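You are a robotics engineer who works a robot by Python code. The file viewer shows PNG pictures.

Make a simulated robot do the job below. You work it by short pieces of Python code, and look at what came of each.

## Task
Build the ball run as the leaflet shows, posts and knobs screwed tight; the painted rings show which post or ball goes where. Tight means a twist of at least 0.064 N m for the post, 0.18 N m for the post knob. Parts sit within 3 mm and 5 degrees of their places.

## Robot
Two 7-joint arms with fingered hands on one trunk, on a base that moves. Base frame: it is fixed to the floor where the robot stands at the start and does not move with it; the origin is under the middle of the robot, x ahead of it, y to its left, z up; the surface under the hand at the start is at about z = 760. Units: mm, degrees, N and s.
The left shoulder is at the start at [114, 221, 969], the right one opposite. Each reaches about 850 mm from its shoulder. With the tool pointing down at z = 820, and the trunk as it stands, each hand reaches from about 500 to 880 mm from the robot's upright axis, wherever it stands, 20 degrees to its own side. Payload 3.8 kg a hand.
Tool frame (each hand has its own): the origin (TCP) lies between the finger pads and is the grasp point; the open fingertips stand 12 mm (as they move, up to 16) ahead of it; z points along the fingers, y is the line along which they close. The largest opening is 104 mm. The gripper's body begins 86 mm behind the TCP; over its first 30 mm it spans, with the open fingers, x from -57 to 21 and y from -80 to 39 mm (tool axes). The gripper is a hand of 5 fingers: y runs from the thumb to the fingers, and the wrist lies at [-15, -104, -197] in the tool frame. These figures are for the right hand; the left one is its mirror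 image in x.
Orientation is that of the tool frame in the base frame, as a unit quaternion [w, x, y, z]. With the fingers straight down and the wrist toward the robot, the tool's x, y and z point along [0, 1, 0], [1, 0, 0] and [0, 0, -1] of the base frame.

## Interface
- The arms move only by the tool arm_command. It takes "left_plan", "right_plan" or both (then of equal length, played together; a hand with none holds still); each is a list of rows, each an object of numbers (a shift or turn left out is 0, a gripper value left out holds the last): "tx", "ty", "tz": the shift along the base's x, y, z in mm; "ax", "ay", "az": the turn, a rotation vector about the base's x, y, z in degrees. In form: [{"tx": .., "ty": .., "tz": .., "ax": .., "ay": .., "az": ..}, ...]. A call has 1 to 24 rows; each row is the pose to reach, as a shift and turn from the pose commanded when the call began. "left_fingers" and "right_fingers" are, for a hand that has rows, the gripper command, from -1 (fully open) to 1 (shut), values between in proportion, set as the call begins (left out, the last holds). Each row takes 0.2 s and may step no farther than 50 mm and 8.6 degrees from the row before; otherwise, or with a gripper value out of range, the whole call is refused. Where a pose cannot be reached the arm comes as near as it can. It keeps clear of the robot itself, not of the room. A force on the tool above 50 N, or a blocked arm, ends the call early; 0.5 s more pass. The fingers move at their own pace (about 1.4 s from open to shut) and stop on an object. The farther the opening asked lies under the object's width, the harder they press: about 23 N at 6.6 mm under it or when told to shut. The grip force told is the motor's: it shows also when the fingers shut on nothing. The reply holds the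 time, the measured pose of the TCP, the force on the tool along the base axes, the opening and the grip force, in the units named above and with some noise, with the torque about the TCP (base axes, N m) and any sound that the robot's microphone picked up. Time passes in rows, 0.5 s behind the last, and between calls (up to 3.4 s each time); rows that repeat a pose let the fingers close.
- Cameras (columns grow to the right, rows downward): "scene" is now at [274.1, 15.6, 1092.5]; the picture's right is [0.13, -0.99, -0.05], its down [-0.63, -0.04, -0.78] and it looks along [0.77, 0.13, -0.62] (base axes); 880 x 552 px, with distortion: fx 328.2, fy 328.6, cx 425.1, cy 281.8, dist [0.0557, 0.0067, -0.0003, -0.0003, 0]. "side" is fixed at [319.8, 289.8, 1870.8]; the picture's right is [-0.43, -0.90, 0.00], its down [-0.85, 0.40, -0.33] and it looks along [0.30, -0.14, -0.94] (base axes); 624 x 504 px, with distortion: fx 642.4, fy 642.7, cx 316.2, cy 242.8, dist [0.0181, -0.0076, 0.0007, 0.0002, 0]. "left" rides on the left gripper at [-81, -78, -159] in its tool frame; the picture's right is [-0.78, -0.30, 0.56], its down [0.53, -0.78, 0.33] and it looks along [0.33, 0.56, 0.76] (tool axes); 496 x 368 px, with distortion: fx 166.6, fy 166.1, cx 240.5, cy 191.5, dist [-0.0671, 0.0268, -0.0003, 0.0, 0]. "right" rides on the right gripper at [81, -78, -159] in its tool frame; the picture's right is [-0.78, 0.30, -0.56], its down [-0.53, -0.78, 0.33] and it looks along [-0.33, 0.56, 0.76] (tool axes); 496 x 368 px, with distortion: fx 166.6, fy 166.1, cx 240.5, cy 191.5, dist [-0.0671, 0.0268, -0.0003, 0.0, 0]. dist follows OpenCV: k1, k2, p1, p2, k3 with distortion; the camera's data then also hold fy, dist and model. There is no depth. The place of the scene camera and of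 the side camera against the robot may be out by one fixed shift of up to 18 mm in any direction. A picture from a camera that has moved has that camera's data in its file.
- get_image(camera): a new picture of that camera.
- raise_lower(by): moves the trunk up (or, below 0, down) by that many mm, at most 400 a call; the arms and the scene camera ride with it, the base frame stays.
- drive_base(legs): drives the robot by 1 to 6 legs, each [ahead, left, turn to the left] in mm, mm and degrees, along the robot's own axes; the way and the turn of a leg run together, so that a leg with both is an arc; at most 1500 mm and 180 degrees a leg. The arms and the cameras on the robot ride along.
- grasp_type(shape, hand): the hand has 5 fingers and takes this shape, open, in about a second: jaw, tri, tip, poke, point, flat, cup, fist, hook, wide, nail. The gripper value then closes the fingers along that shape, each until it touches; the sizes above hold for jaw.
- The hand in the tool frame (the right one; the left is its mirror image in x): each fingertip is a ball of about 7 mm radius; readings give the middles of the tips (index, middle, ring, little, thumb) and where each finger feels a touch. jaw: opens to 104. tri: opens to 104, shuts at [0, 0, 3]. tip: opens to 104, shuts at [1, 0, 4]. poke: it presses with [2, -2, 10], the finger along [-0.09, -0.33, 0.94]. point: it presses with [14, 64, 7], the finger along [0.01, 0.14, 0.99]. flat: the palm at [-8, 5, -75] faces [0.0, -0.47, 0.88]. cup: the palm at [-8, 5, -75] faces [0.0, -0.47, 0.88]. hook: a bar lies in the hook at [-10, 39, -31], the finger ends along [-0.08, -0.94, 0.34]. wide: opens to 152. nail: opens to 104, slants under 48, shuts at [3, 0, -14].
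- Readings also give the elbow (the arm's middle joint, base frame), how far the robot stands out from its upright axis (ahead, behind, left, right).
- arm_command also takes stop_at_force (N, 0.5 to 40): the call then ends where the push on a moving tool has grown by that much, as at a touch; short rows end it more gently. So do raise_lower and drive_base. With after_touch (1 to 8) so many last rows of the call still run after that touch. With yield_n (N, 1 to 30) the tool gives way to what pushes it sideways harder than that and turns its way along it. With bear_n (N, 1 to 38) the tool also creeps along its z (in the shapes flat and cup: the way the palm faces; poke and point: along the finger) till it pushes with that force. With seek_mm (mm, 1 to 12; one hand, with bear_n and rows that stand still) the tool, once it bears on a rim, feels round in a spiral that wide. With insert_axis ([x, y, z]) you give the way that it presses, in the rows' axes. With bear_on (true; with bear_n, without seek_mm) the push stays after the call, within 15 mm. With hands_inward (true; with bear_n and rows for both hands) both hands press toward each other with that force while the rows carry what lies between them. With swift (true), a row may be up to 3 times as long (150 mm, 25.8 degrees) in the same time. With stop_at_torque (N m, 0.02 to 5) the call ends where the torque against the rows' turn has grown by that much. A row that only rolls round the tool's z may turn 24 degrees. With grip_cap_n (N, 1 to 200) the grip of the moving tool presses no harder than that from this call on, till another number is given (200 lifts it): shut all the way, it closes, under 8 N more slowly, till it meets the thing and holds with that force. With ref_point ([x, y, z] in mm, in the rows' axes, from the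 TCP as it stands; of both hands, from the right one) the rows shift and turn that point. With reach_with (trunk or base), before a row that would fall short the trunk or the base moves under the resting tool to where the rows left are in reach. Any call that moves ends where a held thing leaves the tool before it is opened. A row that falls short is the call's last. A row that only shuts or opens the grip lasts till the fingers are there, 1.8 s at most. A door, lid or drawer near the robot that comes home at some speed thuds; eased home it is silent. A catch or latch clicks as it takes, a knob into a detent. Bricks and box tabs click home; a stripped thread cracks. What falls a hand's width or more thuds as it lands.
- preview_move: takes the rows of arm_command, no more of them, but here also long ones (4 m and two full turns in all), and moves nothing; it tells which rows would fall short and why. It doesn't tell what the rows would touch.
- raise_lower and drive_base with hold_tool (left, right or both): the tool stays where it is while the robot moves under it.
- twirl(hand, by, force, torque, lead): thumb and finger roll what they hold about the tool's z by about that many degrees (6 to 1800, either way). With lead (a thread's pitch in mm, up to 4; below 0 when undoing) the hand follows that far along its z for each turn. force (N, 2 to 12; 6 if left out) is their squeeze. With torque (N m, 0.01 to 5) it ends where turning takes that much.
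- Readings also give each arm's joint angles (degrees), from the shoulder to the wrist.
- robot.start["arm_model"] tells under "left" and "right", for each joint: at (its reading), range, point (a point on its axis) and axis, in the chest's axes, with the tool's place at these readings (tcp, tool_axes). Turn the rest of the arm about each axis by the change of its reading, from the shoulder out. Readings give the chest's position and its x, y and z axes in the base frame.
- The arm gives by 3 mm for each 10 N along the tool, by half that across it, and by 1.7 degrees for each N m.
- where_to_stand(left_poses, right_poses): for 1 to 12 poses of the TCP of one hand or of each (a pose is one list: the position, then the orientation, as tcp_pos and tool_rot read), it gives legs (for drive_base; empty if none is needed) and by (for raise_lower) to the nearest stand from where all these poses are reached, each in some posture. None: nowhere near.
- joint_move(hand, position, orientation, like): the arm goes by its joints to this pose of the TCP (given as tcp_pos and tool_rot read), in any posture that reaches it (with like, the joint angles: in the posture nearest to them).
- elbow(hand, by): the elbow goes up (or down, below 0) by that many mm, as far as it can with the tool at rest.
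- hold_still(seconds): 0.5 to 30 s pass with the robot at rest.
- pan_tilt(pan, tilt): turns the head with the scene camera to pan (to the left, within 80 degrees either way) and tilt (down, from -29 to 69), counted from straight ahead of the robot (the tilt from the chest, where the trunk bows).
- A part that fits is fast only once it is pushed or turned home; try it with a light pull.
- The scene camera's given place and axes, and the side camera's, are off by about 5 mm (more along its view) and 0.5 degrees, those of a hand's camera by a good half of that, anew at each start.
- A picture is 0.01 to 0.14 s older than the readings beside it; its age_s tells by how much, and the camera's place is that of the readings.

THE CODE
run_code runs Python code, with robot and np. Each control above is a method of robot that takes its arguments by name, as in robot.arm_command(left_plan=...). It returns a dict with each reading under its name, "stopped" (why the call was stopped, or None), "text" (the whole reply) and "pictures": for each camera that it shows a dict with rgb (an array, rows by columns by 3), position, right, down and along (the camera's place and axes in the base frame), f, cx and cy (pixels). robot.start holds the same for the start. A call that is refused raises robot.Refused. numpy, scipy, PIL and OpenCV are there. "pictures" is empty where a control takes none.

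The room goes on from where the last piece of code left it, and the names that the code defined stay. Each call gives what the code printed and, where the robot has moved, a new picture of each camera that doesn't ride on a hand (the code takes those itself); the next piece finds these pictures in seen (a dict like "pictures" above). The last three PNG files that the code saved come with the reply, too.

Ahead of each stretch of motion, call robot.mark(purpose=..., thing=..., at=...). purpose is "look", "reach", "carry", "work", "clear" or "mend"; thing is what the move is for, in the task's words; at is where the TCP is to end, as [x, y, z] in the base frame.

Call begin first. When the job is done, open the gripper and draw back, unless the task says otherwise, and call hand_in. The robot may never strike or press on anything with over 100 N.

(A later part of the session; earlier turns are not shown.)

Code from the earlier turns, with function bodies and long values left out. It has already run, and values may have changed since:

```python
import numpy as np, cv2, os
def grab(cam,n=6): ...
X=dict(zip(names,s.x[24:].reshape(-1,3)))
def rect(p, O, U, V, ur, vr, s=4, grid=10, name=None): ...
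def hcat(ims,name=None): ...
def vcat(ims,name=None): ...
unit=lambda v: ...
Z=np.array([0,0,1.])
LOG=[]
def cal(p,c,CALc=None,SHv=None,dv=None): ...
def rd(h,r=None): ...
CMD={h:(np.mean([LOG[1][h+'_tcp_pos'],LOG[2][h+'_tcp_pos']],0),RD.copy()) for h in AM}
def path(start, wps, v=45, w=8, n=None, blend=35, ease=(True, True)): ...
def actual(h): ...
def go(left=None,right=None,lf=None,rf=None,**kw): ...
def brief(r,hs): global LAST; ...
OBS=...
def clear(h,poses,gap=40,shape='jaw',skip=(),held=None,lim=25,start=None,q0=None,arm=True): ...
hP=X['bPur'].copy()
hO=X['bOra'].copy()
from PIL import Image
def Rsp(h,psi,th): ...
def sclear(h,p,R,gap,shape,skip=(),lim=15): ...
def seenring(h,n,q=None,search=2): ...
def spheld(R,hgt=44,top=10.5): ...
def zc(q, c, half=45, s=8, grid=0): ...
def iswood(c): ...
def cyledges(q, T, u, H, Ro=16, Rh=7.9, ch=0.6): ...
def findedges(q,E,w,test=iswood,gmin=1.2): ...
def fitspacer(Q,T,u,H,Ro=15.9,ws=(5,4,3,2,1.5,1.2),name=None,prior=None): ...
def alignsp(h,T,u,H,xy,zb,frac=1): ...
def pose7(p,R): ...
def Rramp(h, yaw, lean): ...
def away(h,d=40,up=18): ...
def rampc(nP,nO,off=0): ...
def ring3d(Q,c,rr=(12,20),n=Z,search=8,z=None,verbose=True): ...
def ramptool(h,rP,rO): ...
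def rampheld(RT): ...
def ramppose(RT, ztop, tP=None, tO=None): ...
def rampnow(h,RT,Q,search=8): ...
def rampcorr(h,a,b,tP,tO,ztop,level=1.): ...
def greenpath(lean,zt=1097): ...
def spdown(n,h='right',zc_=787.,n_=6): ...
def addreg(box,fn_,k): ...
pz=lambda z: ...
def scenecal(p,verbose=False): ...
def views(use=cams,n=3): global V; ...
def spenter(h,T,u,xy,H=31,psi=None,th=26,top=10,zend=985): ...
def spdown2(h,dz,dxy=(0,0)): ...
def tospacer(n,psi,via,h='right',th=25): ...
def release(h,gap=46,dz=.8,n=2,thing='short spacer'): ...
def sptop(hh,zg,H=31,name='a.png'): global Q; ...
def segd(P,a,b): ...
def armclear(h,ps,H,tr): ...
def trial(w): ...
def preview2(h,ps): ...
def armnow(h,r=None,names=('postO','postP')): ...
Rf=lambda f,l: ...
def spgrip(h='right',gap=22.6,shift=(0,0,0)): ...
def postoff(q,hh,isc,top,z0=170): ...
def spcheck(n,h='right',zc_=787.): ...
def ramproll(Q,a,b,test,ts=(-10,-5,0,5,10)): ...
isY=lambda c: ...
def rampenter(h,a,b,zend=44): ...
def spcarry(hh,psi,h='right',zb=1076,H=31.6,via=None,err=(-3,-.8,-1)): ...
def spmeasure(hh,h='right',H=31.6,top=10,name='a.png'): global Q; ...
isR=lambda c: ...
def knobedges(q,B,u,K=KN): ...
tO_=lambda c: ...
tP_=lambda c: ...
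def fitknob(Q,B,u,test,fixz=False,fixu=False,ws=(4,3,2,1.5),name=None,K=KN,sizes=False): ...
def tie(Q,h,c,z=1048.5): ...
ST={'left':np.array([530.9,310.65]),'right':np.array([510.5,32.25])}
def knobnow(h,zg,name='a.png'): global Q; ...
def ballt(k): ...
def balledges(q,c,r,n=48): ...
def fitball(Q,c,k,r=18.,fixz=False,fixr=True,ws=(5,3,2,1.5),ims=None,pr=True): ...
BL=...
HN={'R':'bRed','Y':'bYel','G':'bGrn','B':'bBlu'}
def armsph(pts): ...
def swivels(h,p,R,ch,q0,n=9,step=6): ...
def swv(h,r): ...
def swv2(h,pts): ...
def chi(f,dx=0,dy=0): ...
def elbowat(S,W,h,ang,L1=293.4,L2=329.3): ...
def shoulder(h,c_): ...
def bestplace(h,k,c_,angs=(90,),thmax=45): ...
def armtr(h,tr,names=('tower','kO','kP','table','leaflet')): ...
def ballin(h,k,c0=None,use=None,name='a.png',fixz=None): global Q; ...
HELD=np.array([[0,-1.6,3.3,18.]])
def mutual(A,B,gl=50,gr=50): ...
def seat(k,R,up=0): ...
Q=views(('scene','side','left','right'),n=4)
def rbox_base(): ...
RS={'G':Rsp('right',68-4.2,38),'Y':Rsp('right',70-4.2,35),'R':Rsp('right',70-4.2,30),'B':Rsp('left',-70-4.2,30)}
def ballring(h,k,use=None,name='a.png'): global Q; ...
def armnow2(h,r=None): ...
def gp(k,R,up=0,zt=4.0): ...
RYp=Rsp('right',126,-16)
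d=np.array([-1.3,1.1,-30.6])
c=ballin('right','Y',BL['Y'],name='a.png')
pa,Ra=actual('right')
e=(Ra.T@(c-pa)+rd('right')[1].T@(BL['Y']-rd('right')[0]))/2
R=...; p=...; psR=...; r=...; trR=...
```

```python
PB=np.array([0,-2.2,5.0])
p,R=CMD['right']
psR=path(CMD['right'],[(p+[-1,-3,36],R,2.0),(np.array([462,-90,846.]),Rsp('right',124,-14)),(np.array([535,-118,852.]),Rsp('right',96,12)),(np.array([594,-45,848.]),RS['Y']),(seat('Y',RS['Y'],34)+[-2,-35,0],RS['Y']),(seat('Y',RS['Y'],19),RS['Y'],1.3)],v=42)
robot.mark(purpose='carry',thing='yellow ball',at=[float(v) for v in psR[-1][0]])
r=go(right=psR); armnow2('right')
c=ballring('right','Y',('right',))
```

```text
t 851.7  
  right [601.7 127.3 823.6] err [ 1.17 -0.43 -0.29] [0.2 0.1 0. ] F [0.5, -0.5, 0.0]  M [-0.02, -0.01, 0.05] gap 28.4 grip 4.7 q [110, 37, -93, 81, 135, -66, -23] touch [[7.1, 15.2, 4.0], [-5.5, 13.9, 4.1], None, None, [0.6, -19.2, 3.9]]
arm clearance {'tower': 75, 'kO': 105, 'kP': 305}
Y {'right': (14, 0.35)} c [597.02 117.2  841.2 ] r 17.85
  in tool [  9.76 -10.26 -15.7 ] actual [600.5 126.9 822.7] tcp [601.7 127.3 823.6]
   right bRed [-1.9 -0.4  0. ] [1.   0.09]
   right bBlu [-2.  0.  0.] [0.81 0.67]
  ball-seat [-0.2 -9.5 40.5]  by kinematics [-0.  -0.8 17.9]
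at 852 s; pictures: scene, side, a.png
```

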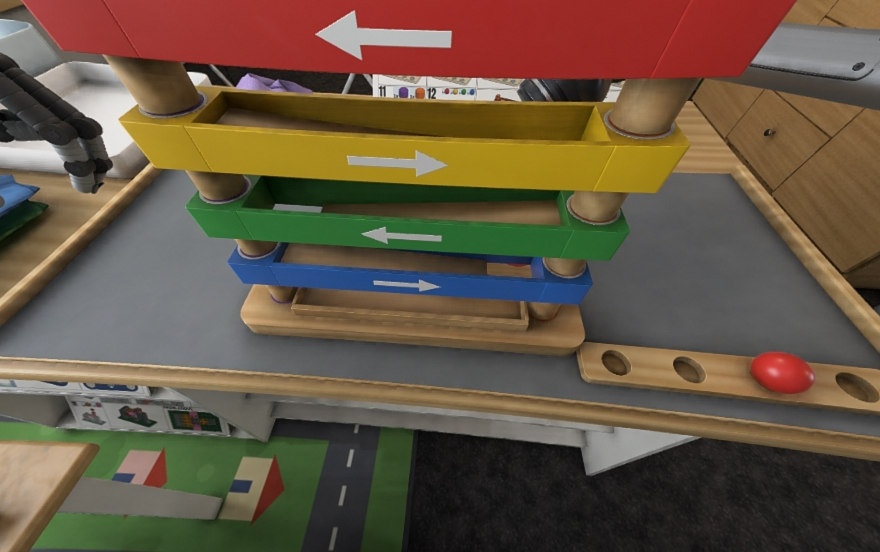

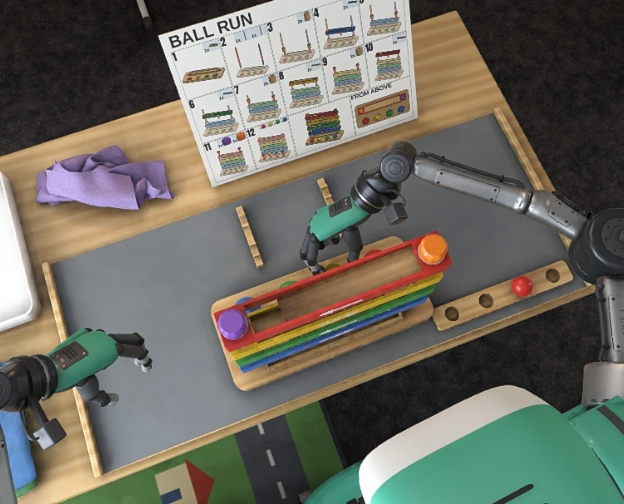

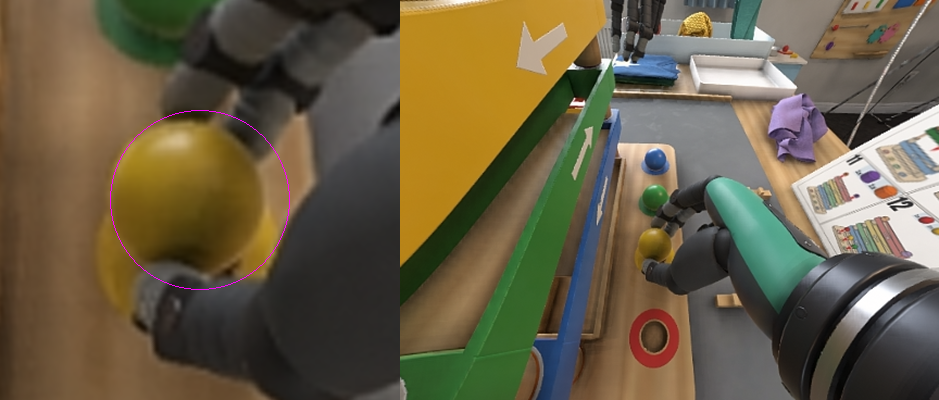

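```python
p,R=CMD['right']; d=np.array([-.7,.4,-16.2])
robot.mark(purpose='carry',thing='yellow ball',at=[float(v) for v in p+d])
r=go(right=[(p+d*[min(1,2*f),1,f],R) for f in (.3,.6,.85,1)],stop_at_force=2.5)
Q=views(('right',),n=3); pa,Ra=actual('right'); e=pa+Ra@PB-np.r_[X['bYel'][:2],800.7]; print(e); im0=zc(Q['right'],np.r_[X['bYel'][:2],800.7],40,6)
if np.linalg.norm(e[:2])<3 and e[2]<4.5:
    r=go(right=release('right',dz=0,n=2,thing='yellow ball'),rf=47)
    Q=views(('right',),n=3); hcat([im0,zc(Q['right'],np.r_[X['bYel'][:2],800.7],40,6)]).save('a.png')
    OBS['ballY']=('sph',np.r_[X['bYel'][:2],800.7][None],np.array([18.]))
    p,R=CMD['right']; RRp=Rsp('right',70,12)
    psR=path(CMD['right'],[(p+[4,-3,40],R,1.9),(np.array([592,-55,854.]),R),(np.array([490,-150,846.]),Rsp('right',70,18)),(gp('R',RRp,34),RRp)],v=42)
    print(len(psR)); trR=clear('right',psR+[(gp('R',RRp),RRp)],47,'tri',lim=45); armtr('right',trR); preview2('right',psR+[(gp('R',RRp),RRp)])
    print([round(sclear('right',*a,47,'tri',lim=300)['tower'][0]) for a in psR])
```

```text
t 853.0  
  right [601.9 127.3 805.8] err [ 2.07 -0.83 -1.89] [0.2 0.1 0. ] F [0.3, -0.2, 0.1]  M [0.02, -0.02, -0.02] gap 28.4 grip 5.1 q [108, 37, -93, 81, 134, -65, -24] touch [[6.7, 14.8, 3.7], [-6.2, 14.2, 3.6], None, None, [1.1, -20.1, 3.9]]
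[-0.51 -0.61  2.45]
t 854.7  
  right [601.9 127.3 805.8] err [ 2.07 -0.83 -1.89] [0.2 0.1 0. ] F [-0.1, 0.6, -0.8] [0.02, -0.11, -0.12] M [-0.04, 0.03, 0.02] gap 46.4 grip 0.1 q [108, 37, -93, 81, 134, -65, -24] touch 
13
clear right {'btray': (2.8, 13, 4), 'ballR': (3.5, 13, 22), 'ballY': (4.2, 0, 22), 'base': (7.9, 0, 4), 'table': (13.5, 13, 4), 'ballG': (21.9, 0, 0), 'tower': (29.3, 0, 30), 'rack1': (41.7, 0, 13), 'kO': (44.7, 2, 30)} nS 32 ('ikerr 0.0', [101, 100, -84, 120, 126, -73, -52])
  arm {'tower': (74, 0, 3), 'kO': (102, 1, 4)} swivel [91, 87, 85, 85, 89] elbow end [ 144. -361.  996.] margin 24.0
PREVIEW ['every row is in reach']
[30, 32, 33, 36, 44, 56, 58, 59, 68, 85, 108, 117, 122]
at 855 s; pictures: scene, side, a.png
```

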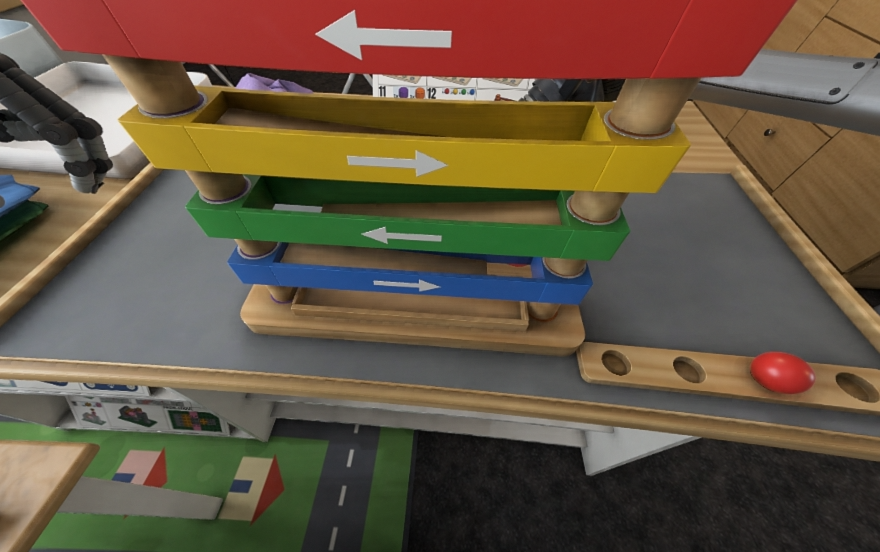

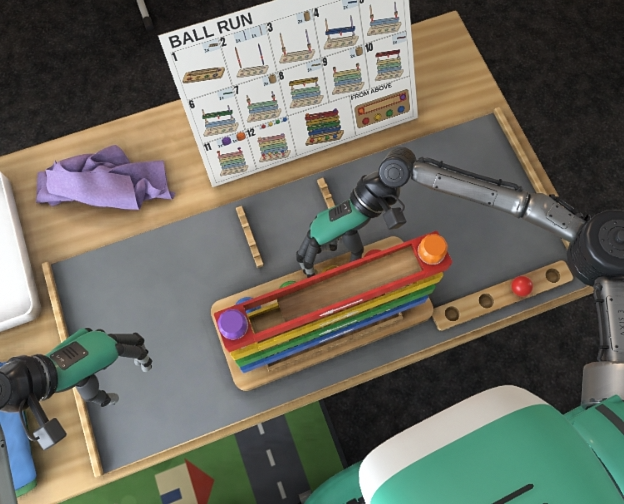

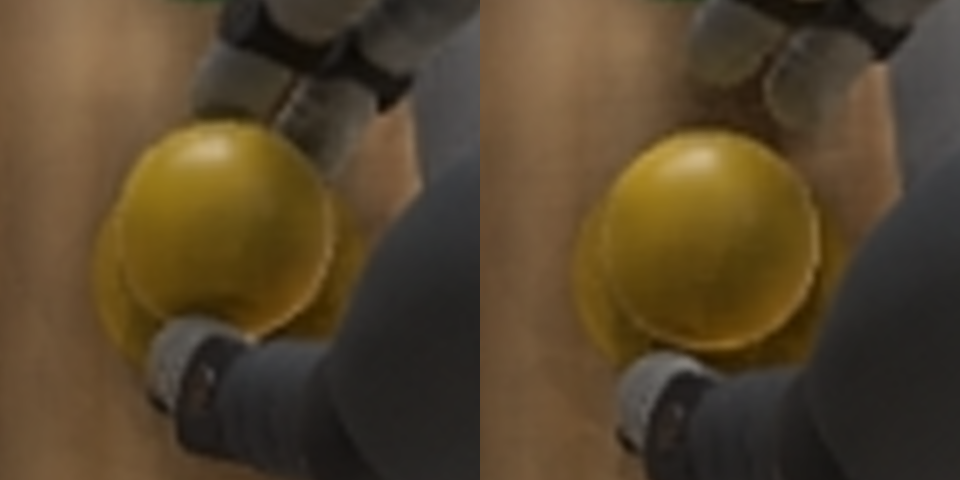

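```python
robot.mark(purpose='reach',thing='red ball',at=[float(v) for v in gp('R',RRp)])
r=go(right=psR)
c=ballin('right','R',BL['R'],name='a.png'); pa,Ra=actual('right')
s1=c-Ra@np.array([0,-1.3,3.6])-pa; s2=gp('R',RRp,0,3.6)-pa; s3=gp('R',RRp,0,3.6)-rd('right')[0]; print('hand cam',s1.round(1),' kin',s2.round(1),' tcp',s3.round(1))
Image.fromarray(Q['right']['rgb'].astype(np.uint8)).resize((992,736),Image.LANCZOS).save('b.png')
```

```text
t 857.8  
  right [ 446.  -160.4  825.6] err [ 0.18 -0.36 -0.91] [ 0.2 -0.1 -0.2] F [0.3, 1.2, 1.0]  M [0.03, -0.02, 0.02] gap 46.4 grip 0.1 q [113, 100, -88, 120, 127, -79, -48] touch 
R {'right': (32, 0.1)} c [ 443.1  -162.47  788.6 ] r 17.83
  in tool [-5.73 -3.23 36.35] actual [ 445.9 -160.2  825.4]
hand cam [ -1.7  -1.3 -33.2]  kin [ -0.2   0.2 -33.2]  tcp [ -0.3   0.4 -33.5]
at 858 s; pictures: scene, side, a.png, b.png
```

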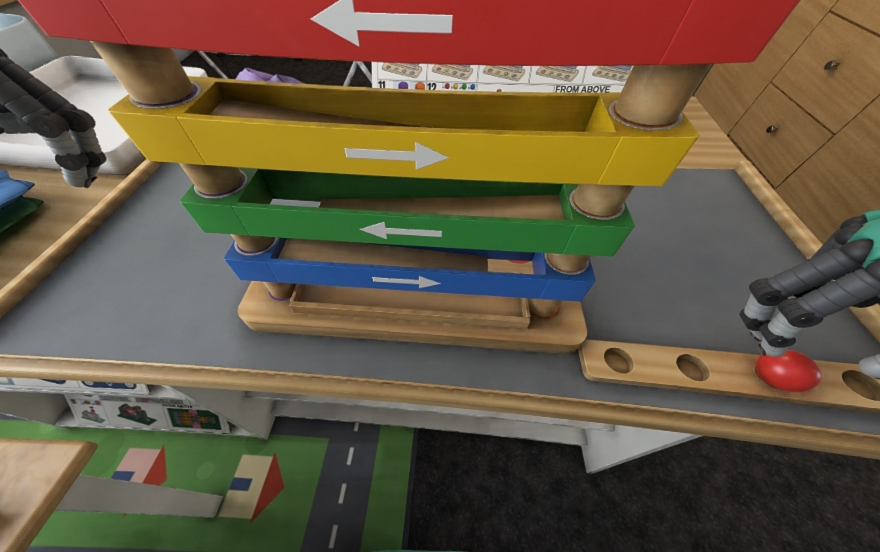

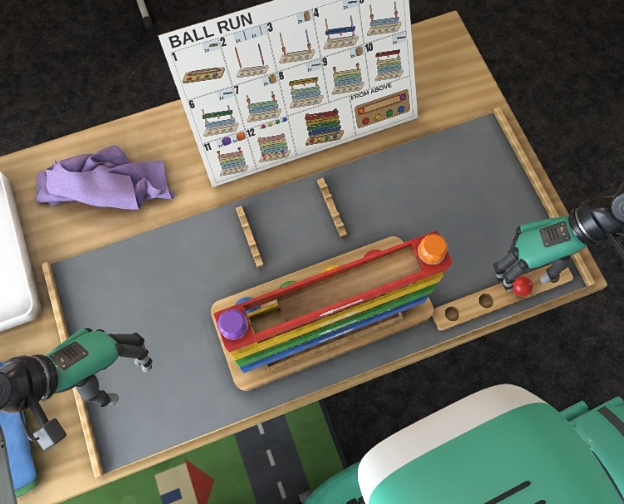

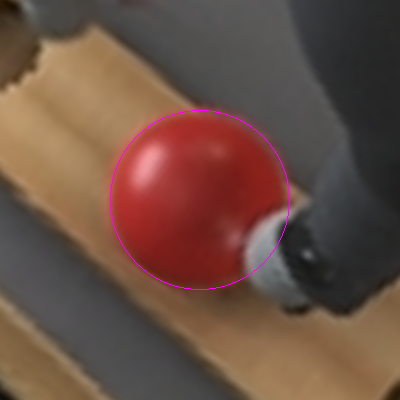

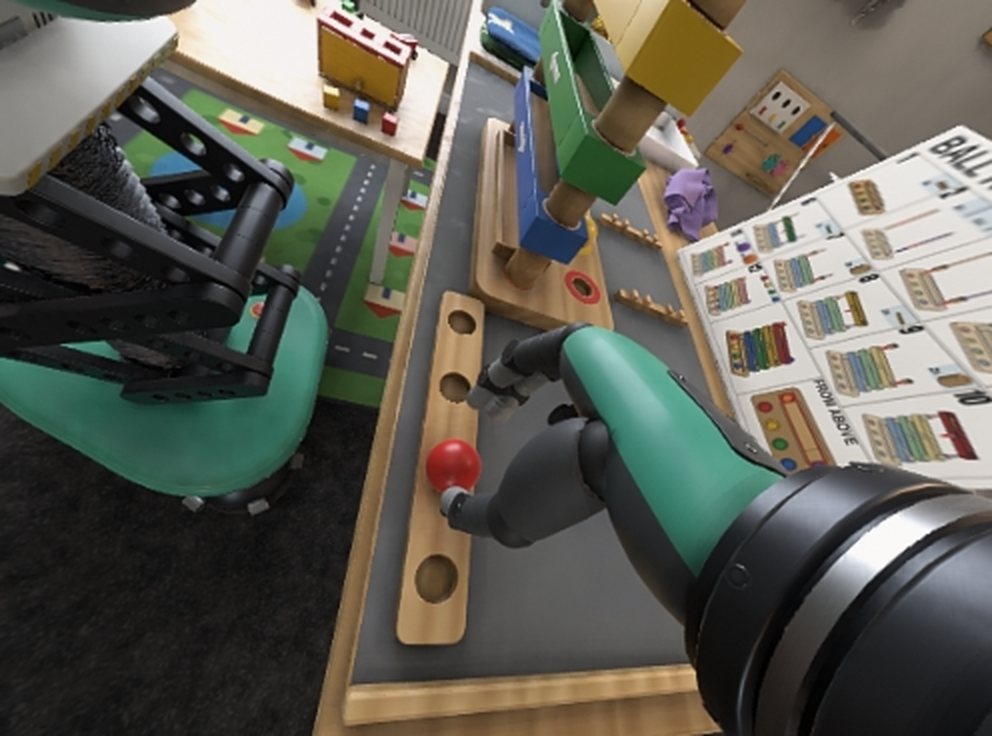

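```python
p,R=CMD['right']; d=np.array([-.7,-.3,-33.2])
r=go(right=[(p+d*[min(1,2.5*f),min(1,2.5*f),f],R) for f in (.3,.66,.9,1)])
c=ballin('right','R',BL['R'],name='a.png'); pa,Ra=actual('right'); e=(Ra.T@(c-pa)+rd('right')[1].T@(BL['R']-rd('right')[0]))/2; print(e)
if np.linalg.norm(e-[0,-1,4])<3.2 and abs(r['right_force'][2])<2.5:
    r=go(right=[CMD['right']]*4,rf=0,grip_cap_n=7); print(r['right_fingertips'])
    OBS.pop('ballR'); p,R=CMD['right']; RS['R']=Rsp('right',74-4.2,27); PB=np.array([0,-1.8,float(np.clip(e[2],3,5))])
    psR=path(CMD['right'],[(p+[2,0,38],R,2.0),(np.array([578,-70,842.]),RS['R']),(seat('R',RS['R'],32)+[-2,-32,0],RS['R']),(seat('R',RS['R'],19),RS['R'],1.3)],v=40)
    print(len(psR)); trR=clear('right',psR,36,'tri',held=HELD,lim=45); armtr('right',trR); preview2('right',psR)
    print([round(sclear('right',*a,36,'tri',lim=300)['tower'][0]) for a in psR],sclear('right',seat('R',RS['R'],2),RS['R'],47,'tri',lim=40))
```

```text
t 858.9  
  right [ 446.9 -160.9  791.5] err [ 1.78 -0.56 -1.81] [ 0.1  0.1 -0.1] F [0.0, 0.2, 1.6]  M [-0.01, -0.01, 0.0] gap 46.4 grip 0.0 q [109, 100, -91, 120, 126, -74, -51] touch 
R {'right': (33, 0.17)} c [ 441.71 -161.27  788.6 ] r 17.71
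  in tool [ 1.91 -1.94  4.48] actual [ 445.  -160.4  792.6]
[ 1.7  -1.26  3.88]
t 860.8  
  right [ 446.9 -160.9  791.7] err [ 1.78 -0.56 -1.61] [ 0.1  0.1 -0.1] F [0.8, -0.9, 0.6] [0.14, 0.12, 0.14] M [0.03, -0.02, -0.01] gap 26.9 grip 7.0 q [109, 100, -91, 120, 126, -74, -51] touch [[7.2, 13.7, 4.3], [-6.1, 12.9, 4.3], None, None, [-0.5, -21.0, 2.0]]
[[9.8, 17.9, 4.0], [-7.7, 18.0, 3.7], [-24.4, -6.9, -63.1], [-36.2, -6.5, -67.3], [0.1, -26.8, 2.7]]
11
clear right {'btray': (-1.0, 0, 32), 'table': (9.7, 0, 32), 'base': (14.4, 10, 32), 'tower': (26.5, 10, 30), 'ballY': (31.8, 10, 0), 'rack1': (44.6, 10, 14)} nS 33 ('ikerr 0.0', [106, 49, -84, 88, 127, -73, -27])
  arm {'tower': (103, 10, 0)} swivel [89, 87, 86, 86] elbow end [ 381. -269.  975.] margin 24.0
PREVIEW ['every row is in reach']
[124, 123, 111, 88, 67, 60, 54, 44, 44, 34, 26] {'base': (3.3, 4), 'ballY': (20.8, 1), 'table': (25.4, 4), 'tower': (26.5, 30), 'rack1': (28.5, 14)}
at 861 s; pictures: scene, side, a.png
```

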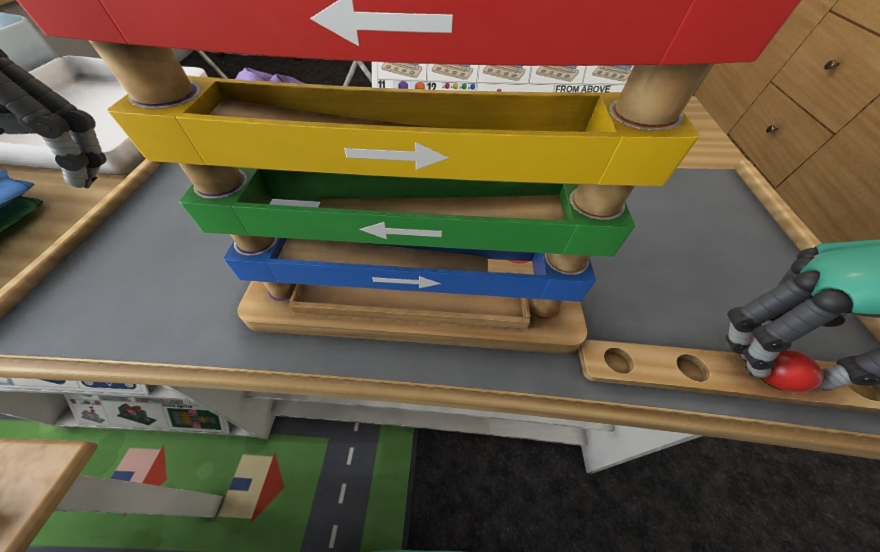

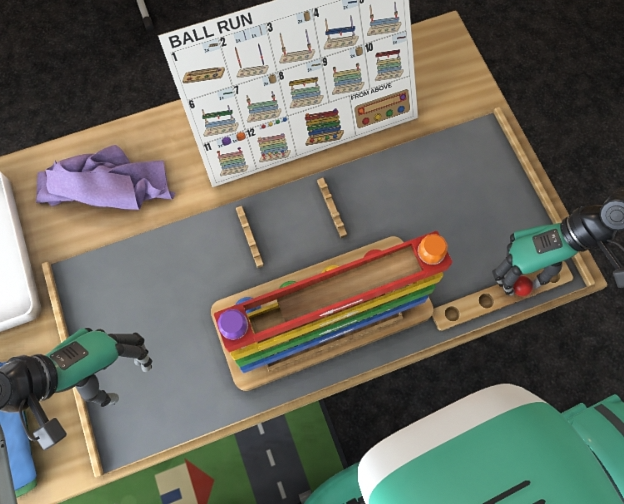

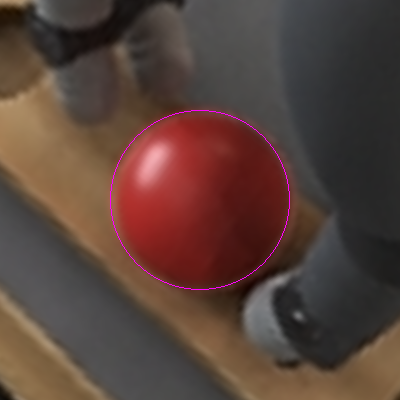

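```python
PB=np.array([.7,-3.4,3.6]); RS['R']=Rsp('right',74-4.2,28)
psR=path(CMD['right'],[(p+[2,0,38],R,2.0),(np.array([578,-70,842.]),RS['R']),(seat('R',RS['R'],32)+[-2,-32,0],RS['R']),(seat('R',RS['R'],19),RS['R'],1.3)],v=40)
robot.mark(purpose='carry',thing='red ball',at=[float(v) for v in psR[-1][0]])
r=go(right=psR); armnow2('right')
c=ballring('right','R',('right',)); pa,Ra=actual('right'); print(rd('right')[0]+Ra@PB-np.r_[X['bRed'][:2],800.7])
```

```text
t 863.6  
  right [594.4  48.2 822.3] err [-0.05 -0.66 -0.25] [ 0.4  0.4 -0.1] F [-0.8, 0.3, 0.1]  M [-0.01, 0.01, 0.0] gap 26.9 grip 6.9 q [110, 48, -91, 86, 132, -71, -30] touch [[7.3, 13.7, 3.5], [-6.6, 13.1, 3.7], None, None, [0.3, -21.1, 4.1]]
arm clearance {'tower': 106, 'kO': 132, 'kP': 364}
R {'right': (33, 0.21)} c [591.26  51.25 812.97] r 17.85
  in tool [-2.48  1.01  9.98] actual [593.3  49.4 822.9] tcp [594.4  48.2 822.3]
   right bGrn [-3.   2.5  0. ] [0.79 0.56]
   right bBlu [-3.2  3.6  0. ] [0.56 0.49]
  ball-seat [ 0.1  4.8 12.3]  by kinematics [-1.2  0.5 19.4]
[-0.06 -0.64 18.75]
at 864 s; pictures: scene, side, a.png
```

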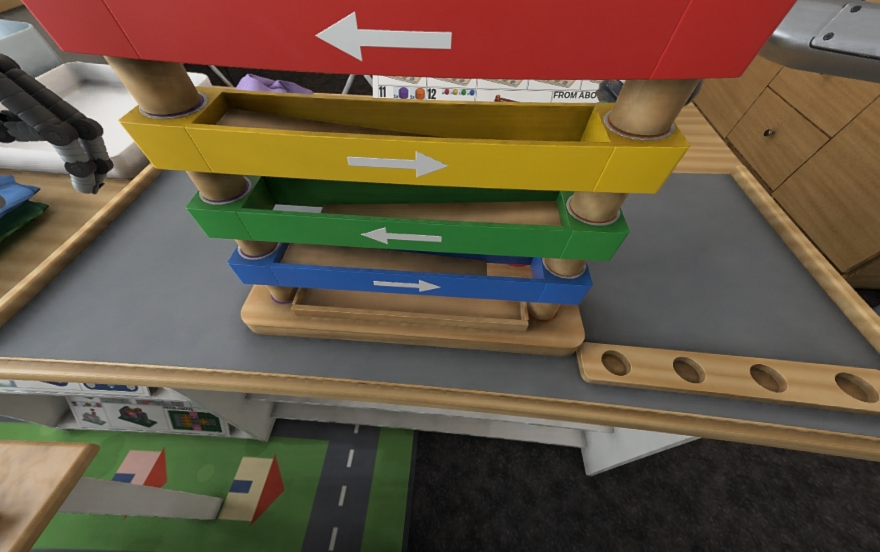

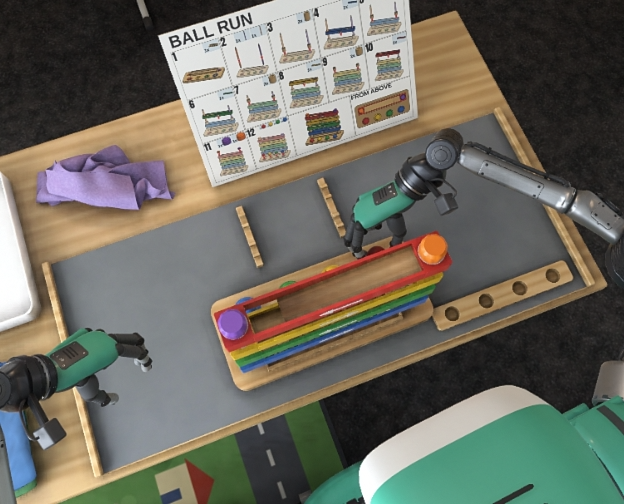

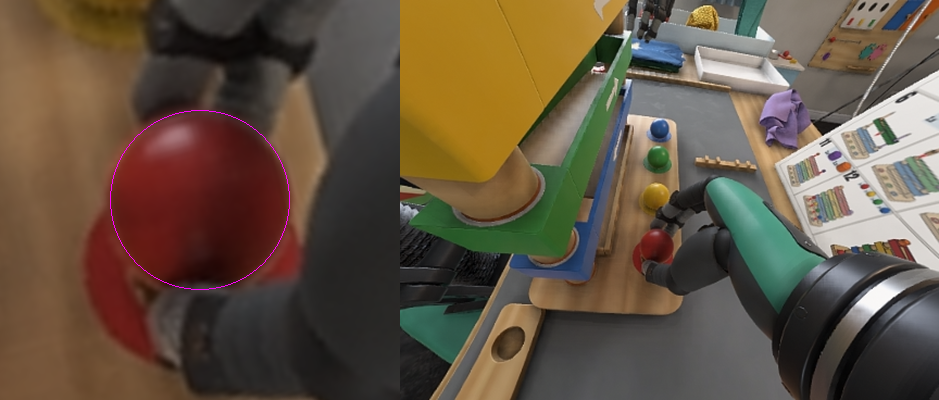

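```python
p,R=CMD['right']; d=np.array([-.3,0,-16.6])
robot.mark(purpose='carry',thing='red ball',at=[float(v) for v in p+d])
r=go(right=[(p+d*[min(1,2*f),1,f],R) for f in (.3,.6,.85,1)],stop_at_force=2.5)
Q=views(('right',),n=3); pa,Ra=actual('right'); e=pa+Ra@PB-np.r_[X['bRed'][:2],800.7]; print(e); im0=zc(Q['right'],np.r_[X['bRed'][:2],800.7],40,6)
if np.linalg.norm(e[:2])<3.2 and e[2]<4.8:
    r=go(right=release('right',dz=0,n=2,thing='red ball'),rf=50)
    Q=views(('right',),n=3); hcat([im0,zc(Q['right'],np.r_[X['bRed'][:2],800.7],40,6)]).save('a.png')
    OBS['ballR']=('sph',np.r_[X['bRed'][:2],800.7][None],np.array([18.]))
    p,R=CMD['right']
    parkR=(np.array([580,-135,900.]),Rsp('right',66,22))
    psR=path(CMD['right'],[(p+[4,-3,42],R,1.9),(np.array([592,-70,876.]),R),parkR],v=40)
    print(len(psR)); trR=clear('right',psR,50,'tri',lim=45); armtr('right',trR); preview2('right',psR)
```

```text
t 864.7  
  right [594.5  47.8 805.9] err [ 0.35 -1.06 -0.05] [ 0.4  0.4 -0.1] F [0.0, -0.5, -0.4]  M [0.04, 0.01, 0.01] gap 26.9 grip 6.9 q [110, 48, -94, 86, 133, -69, -31] touch [[6.9, 14.4, 3.8], [-7.0, 13.9, 5.2], None, None, [-0.3, -20.9, 2.4]]
[ 0.92 -0.36  0.76]
t 866.6  
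  right [594.7  48.6 805.2] err [ 0.55 -0.26 -0.75] [ 0.3  0.3 -0.1] F [0.3, 0.3, 2.3] [-0.23, 0.07, 0.76] M [0.07, -0.02, 0.0] gap 50.9 grip 0.1 q [110, 48, -94, 86, 134, -69, -31] touch [None, [-13.4, 34.8, 13.5], None, None, None]
9
clear right {'ballR': (4.2, 0, 22), 'base': (6.4, 0, 4), 'ballY': (20.2, 0, 0), 'table': (28.4, 0, 4), 'tower': (29.3, 0, 30), 'rack1': (29.8, 0, 14)} nS 32 ('ikerr 0.0', [114, 68, -82, 84, 131, -90, -37])
  arm {'tower': (106, 0, 0)} swivel [91, 88, 84] elbow end [ 303. -328. 1004.] margin 25.0
PREVIEW ['every row is in reach']
at 867 s; pictures: scene, side, a.png
```

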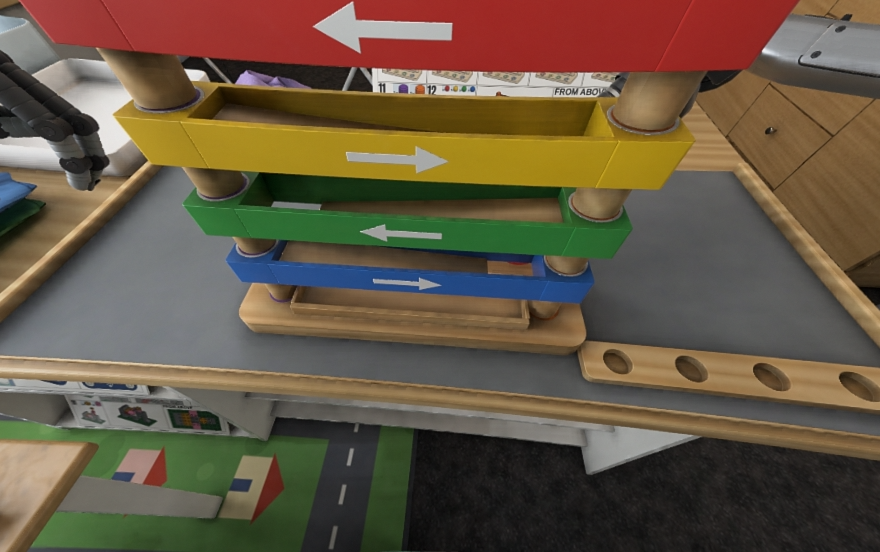

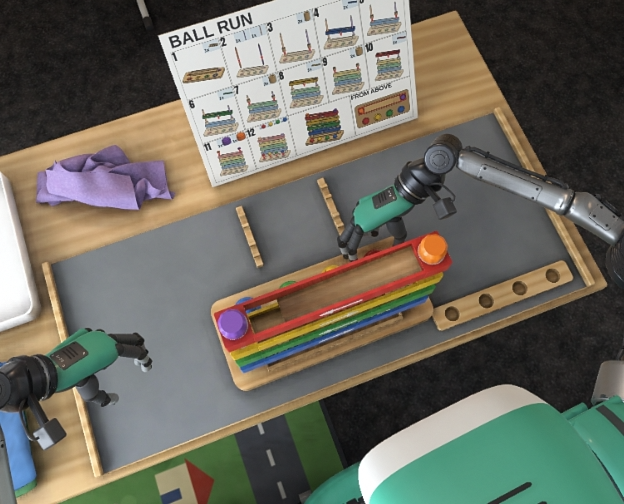

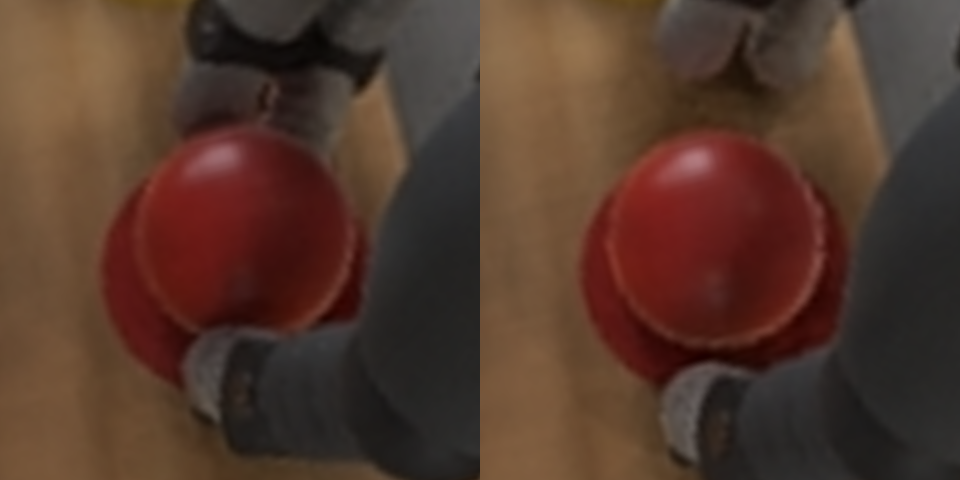

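```python
robot.mark(purpose='clear',thing='red ball',at=[float(v) for v in parkR[0]])
r=go(right=psR); brief(r,['left'])
Q=views(('side','left','right'),n=4)
for k in 'RYGB':
    s_=np.r_[X[HN[k]][:2],800.7]; c,_=fitball({c:Q[c] for c in ('left','right')},s_,k,r=17.85,ws=(3,2,1.5),pr=True); print('   off seat',(c-s_).round(1))
for h,t_ in (('left',tP_),('right',tO_)):
    fitknob({c:Q[c] for c in ('side',)},np.r_[ST[h],1048.3],Z,t_,fixu=True,fixz=True)
hcat([Image.fromarray(Q[c]['rgb'].astype(np.uint8)).resize((992,736),Image.LANCZOS) for c in ('left','right')]).save('a.png')
vcat([hcat([zc(Q[c],np.r_[X[HN[k]][:2],797],40,4) for k in 'BGYR']) for c in ('left','right')]).save('b.png')
```

```text
t 869.0  
  right [ 580.6 -135.2  898.4] err [ 0.6 -0.2 -1.6] [-0.  -0.2 -0.1] F [-0.3, -0.2, 0.3]  M [0.0, 0.02, -0.02] gap 49.6 grip 0.1 q [121, 68, -90, 84, 133, -89, -39] touch 
t 869.0  
  left [558.6 488.  897.9] err [-1.4 -2.  -2.1] [-0.  -0.1 -0.3] F [0.2, -0.4, -0.5]  M [0.02, -0.04, -0.01] gap 47.5 grip 0.1 q [103, 76, -68, 88, 127, -91, -39] touch 
R {'left': (3, 0.21), 'right': (6, 0.07)} c [590.35  47.47 801.94] r 17.82
   off seat [-0.8  1.   1.2]
Y {'left': (5, 0.03), 'right': (7, 0.08)} c [596.41 128.3  799.13] r 17.87
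   off seat [-0.8  1.6 -1.6]
G {'left': (7, 0.09), 'right': (4, 0.07)} c [602.23 206.66 801.47] r 17.87
   off seat [-0.5  1.1  0.8]
B {'left': (7, 0.08), 'right': (2, 0.13)} c [608.86 285.16 800.37] r 17.84
   off seat [ 0.1 -0.  -0.3]
  n {'side': (35, 0.13)} dr,dH [0.19 0.  ] bottom [ 529.9   310.75 1048.3 ] lean [0. 0.]
  n {'side': (26, 0.17)} dr,dH [ 0.23 -0.  ] bottom [ 509.14   33.48 1048.3 ] lean [0. 0.]
at 869 s; pictures: scene, side, a.png, b.png
```

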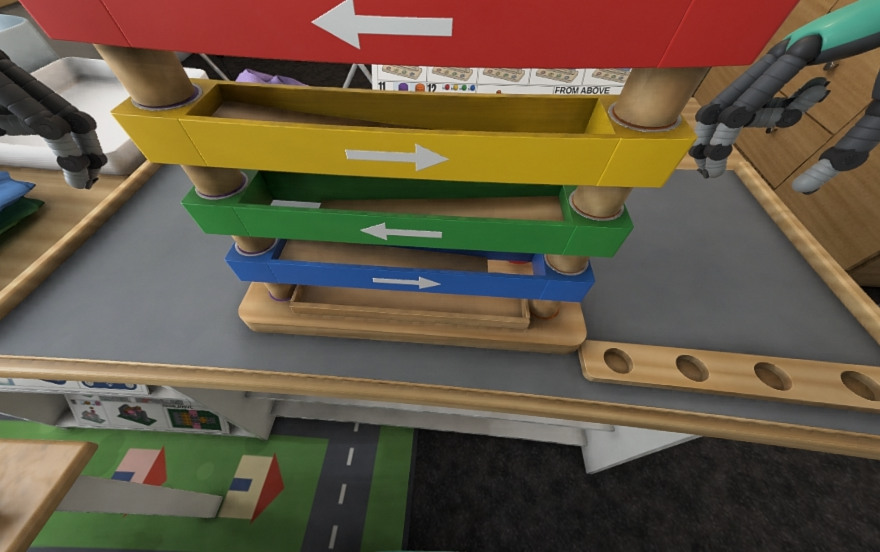

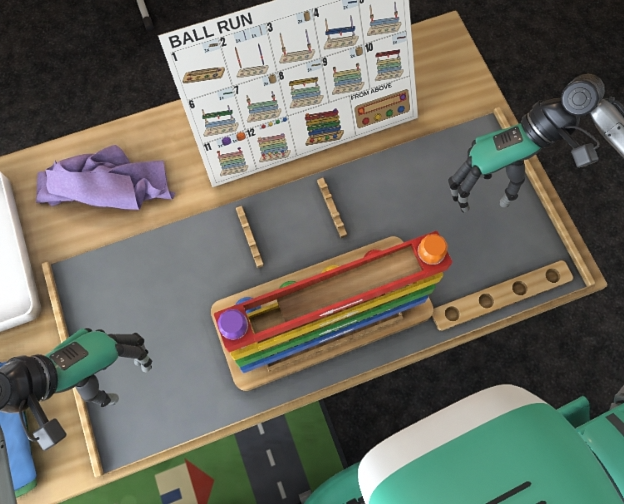

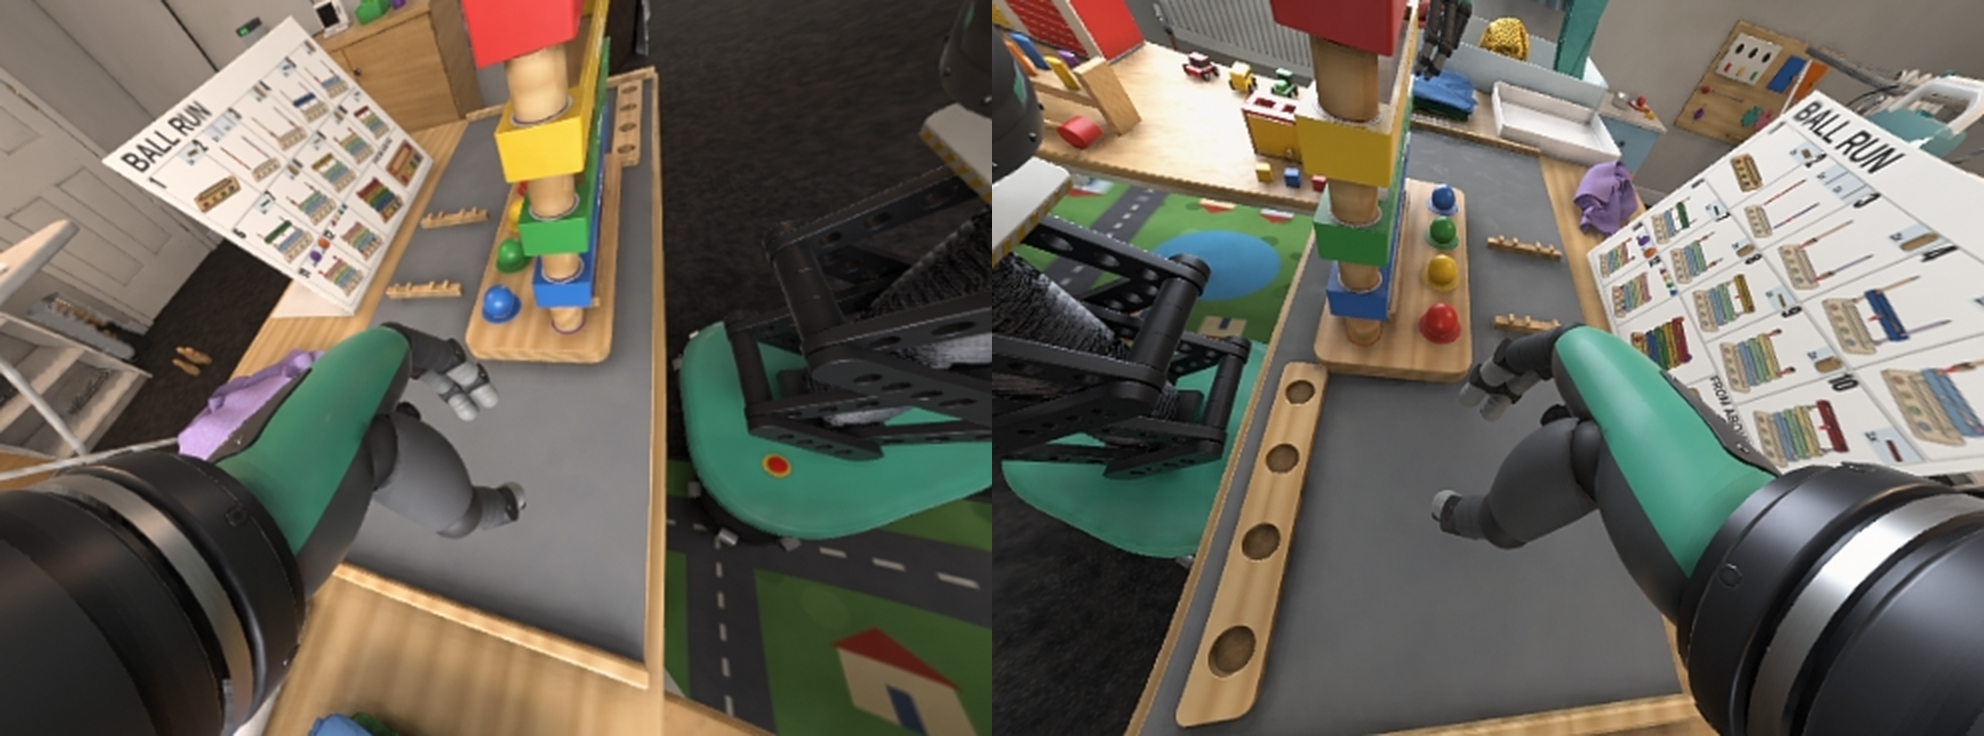

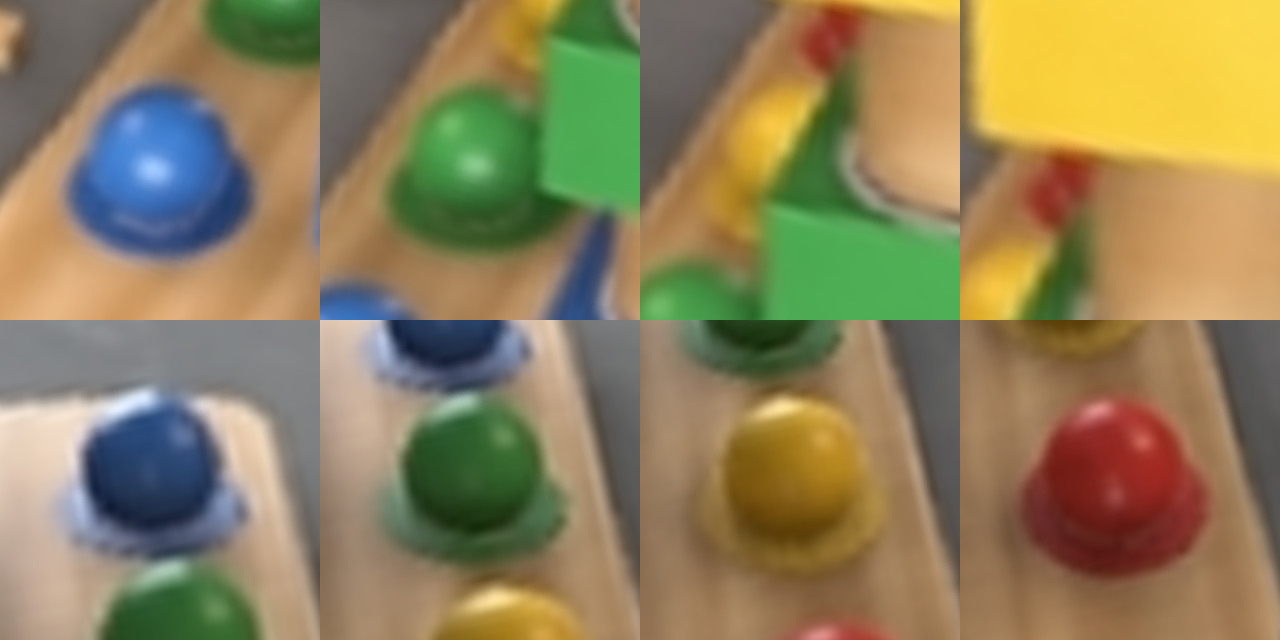

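```python
qs=cal(grab('scene',4),'scene')
a=unit(np.r_[(hO-hP)[:2],0]); nb=np.cross(Z,a); nb=nb if nb[0]>0 else -nb; cm=np.r_[(hO+hP)[:2]/2-[.8,0],0]
rect(qs,cm-nb*24,a,Z,(-175,175),(820,1035),4,10).save('a.png')
hcat([rect(Q['left'],cm-a*159,-nb,Z,(-40,40),(785,1050),3.5,10),rect(Q['right'],cm+a*159,nb,Z,(-40,40),(785,1050),3.5,10),
      rect(Q['left'],cm-a*139.4,unit(np.cross(np.r_[hP[:2],0]-Q['left']['position']*[1,1,0],Z)),Z,(-40,40),(785,1050),3.5,10),rect(Q['right'],cm+a*139.4,unit(np.cross(np.r_[hO[:2],0]-Q['right']['position']*[1,1,0],Z)),Z,(-40,40),(785,1050),3.5,10)]).save('b.png')
print([l for x in LOG for l in x['text'].split('\n') if any(w in l.lower() for w in ('sound','crack','thud','heard','click'))][:20])
```

```text
[]
at 869 s; pictures: a.png, b.png
```

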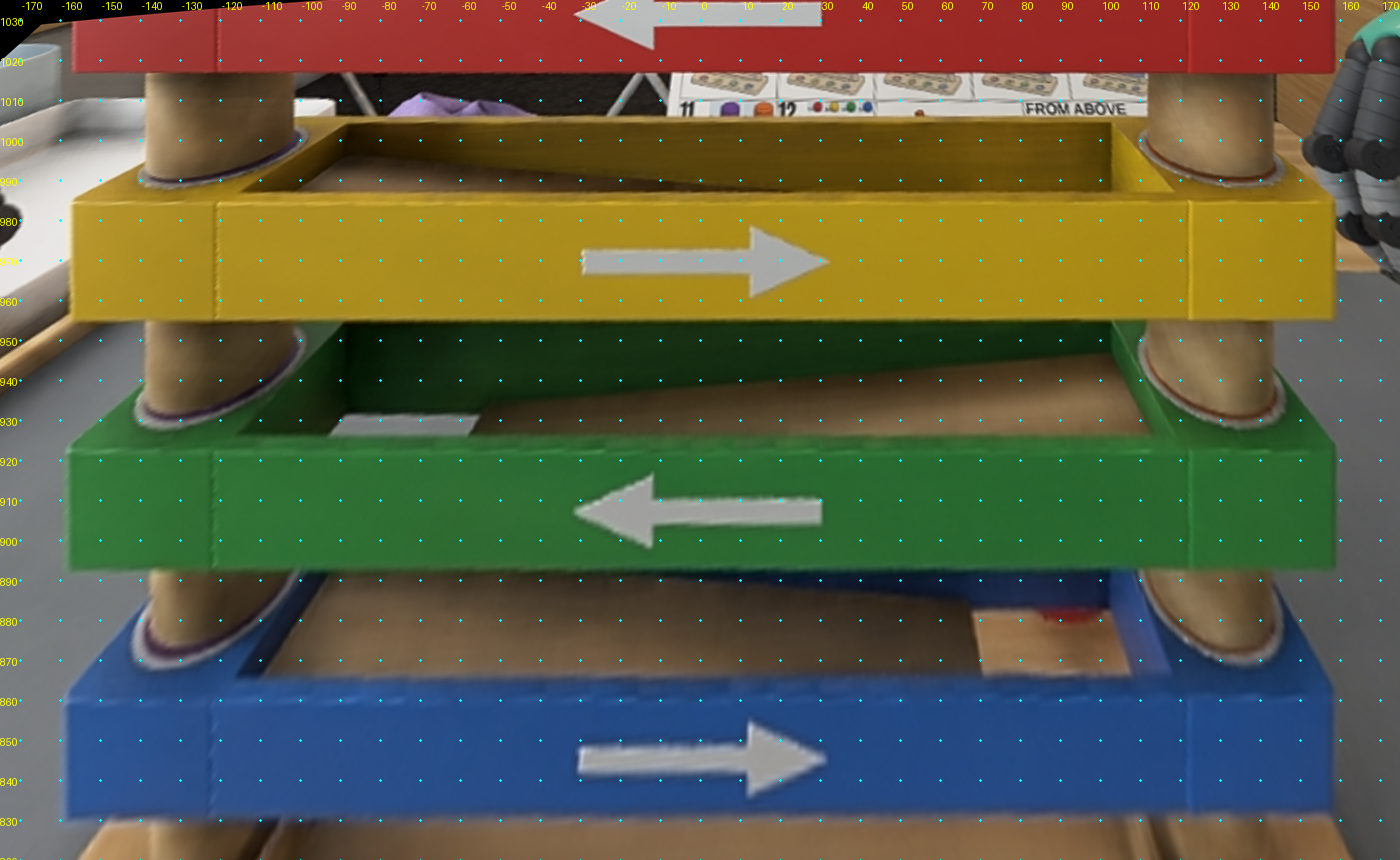

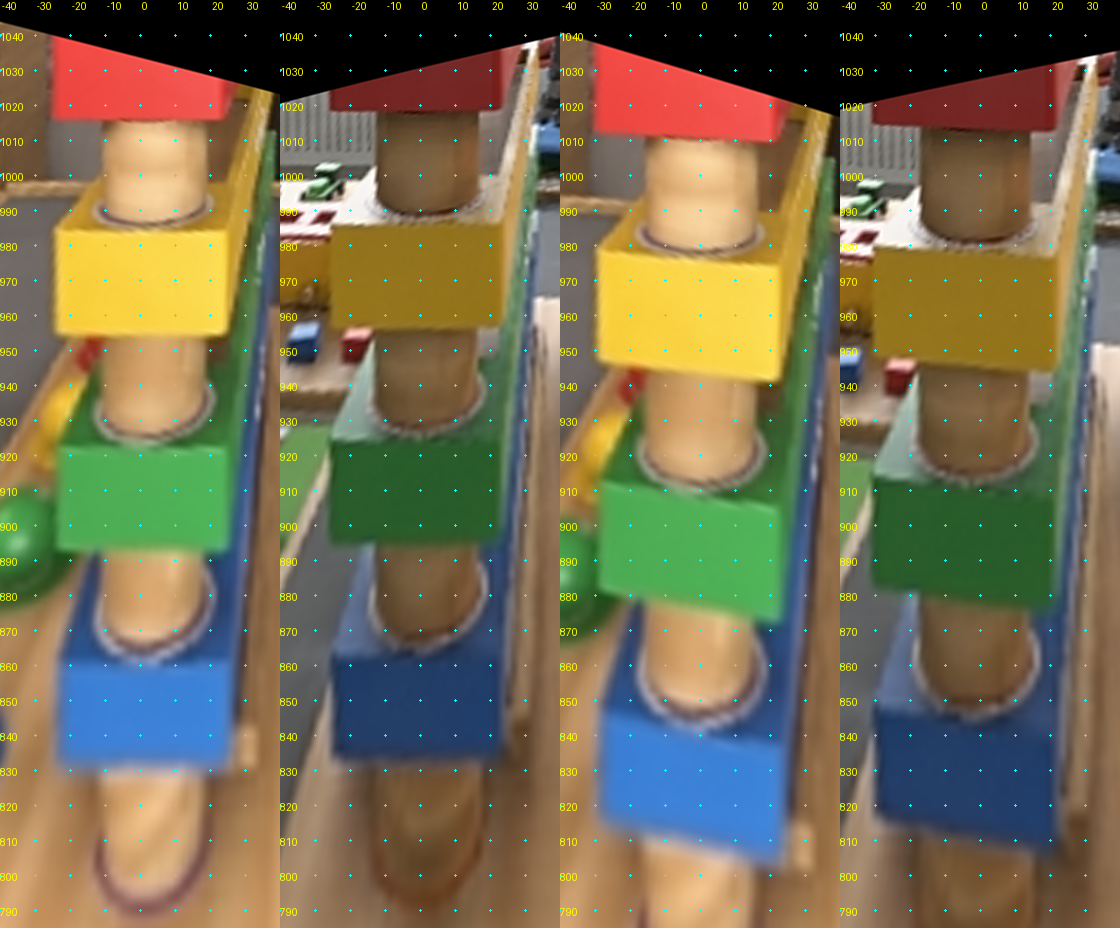

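Request:
hand_in()

```text
Handed in.
```

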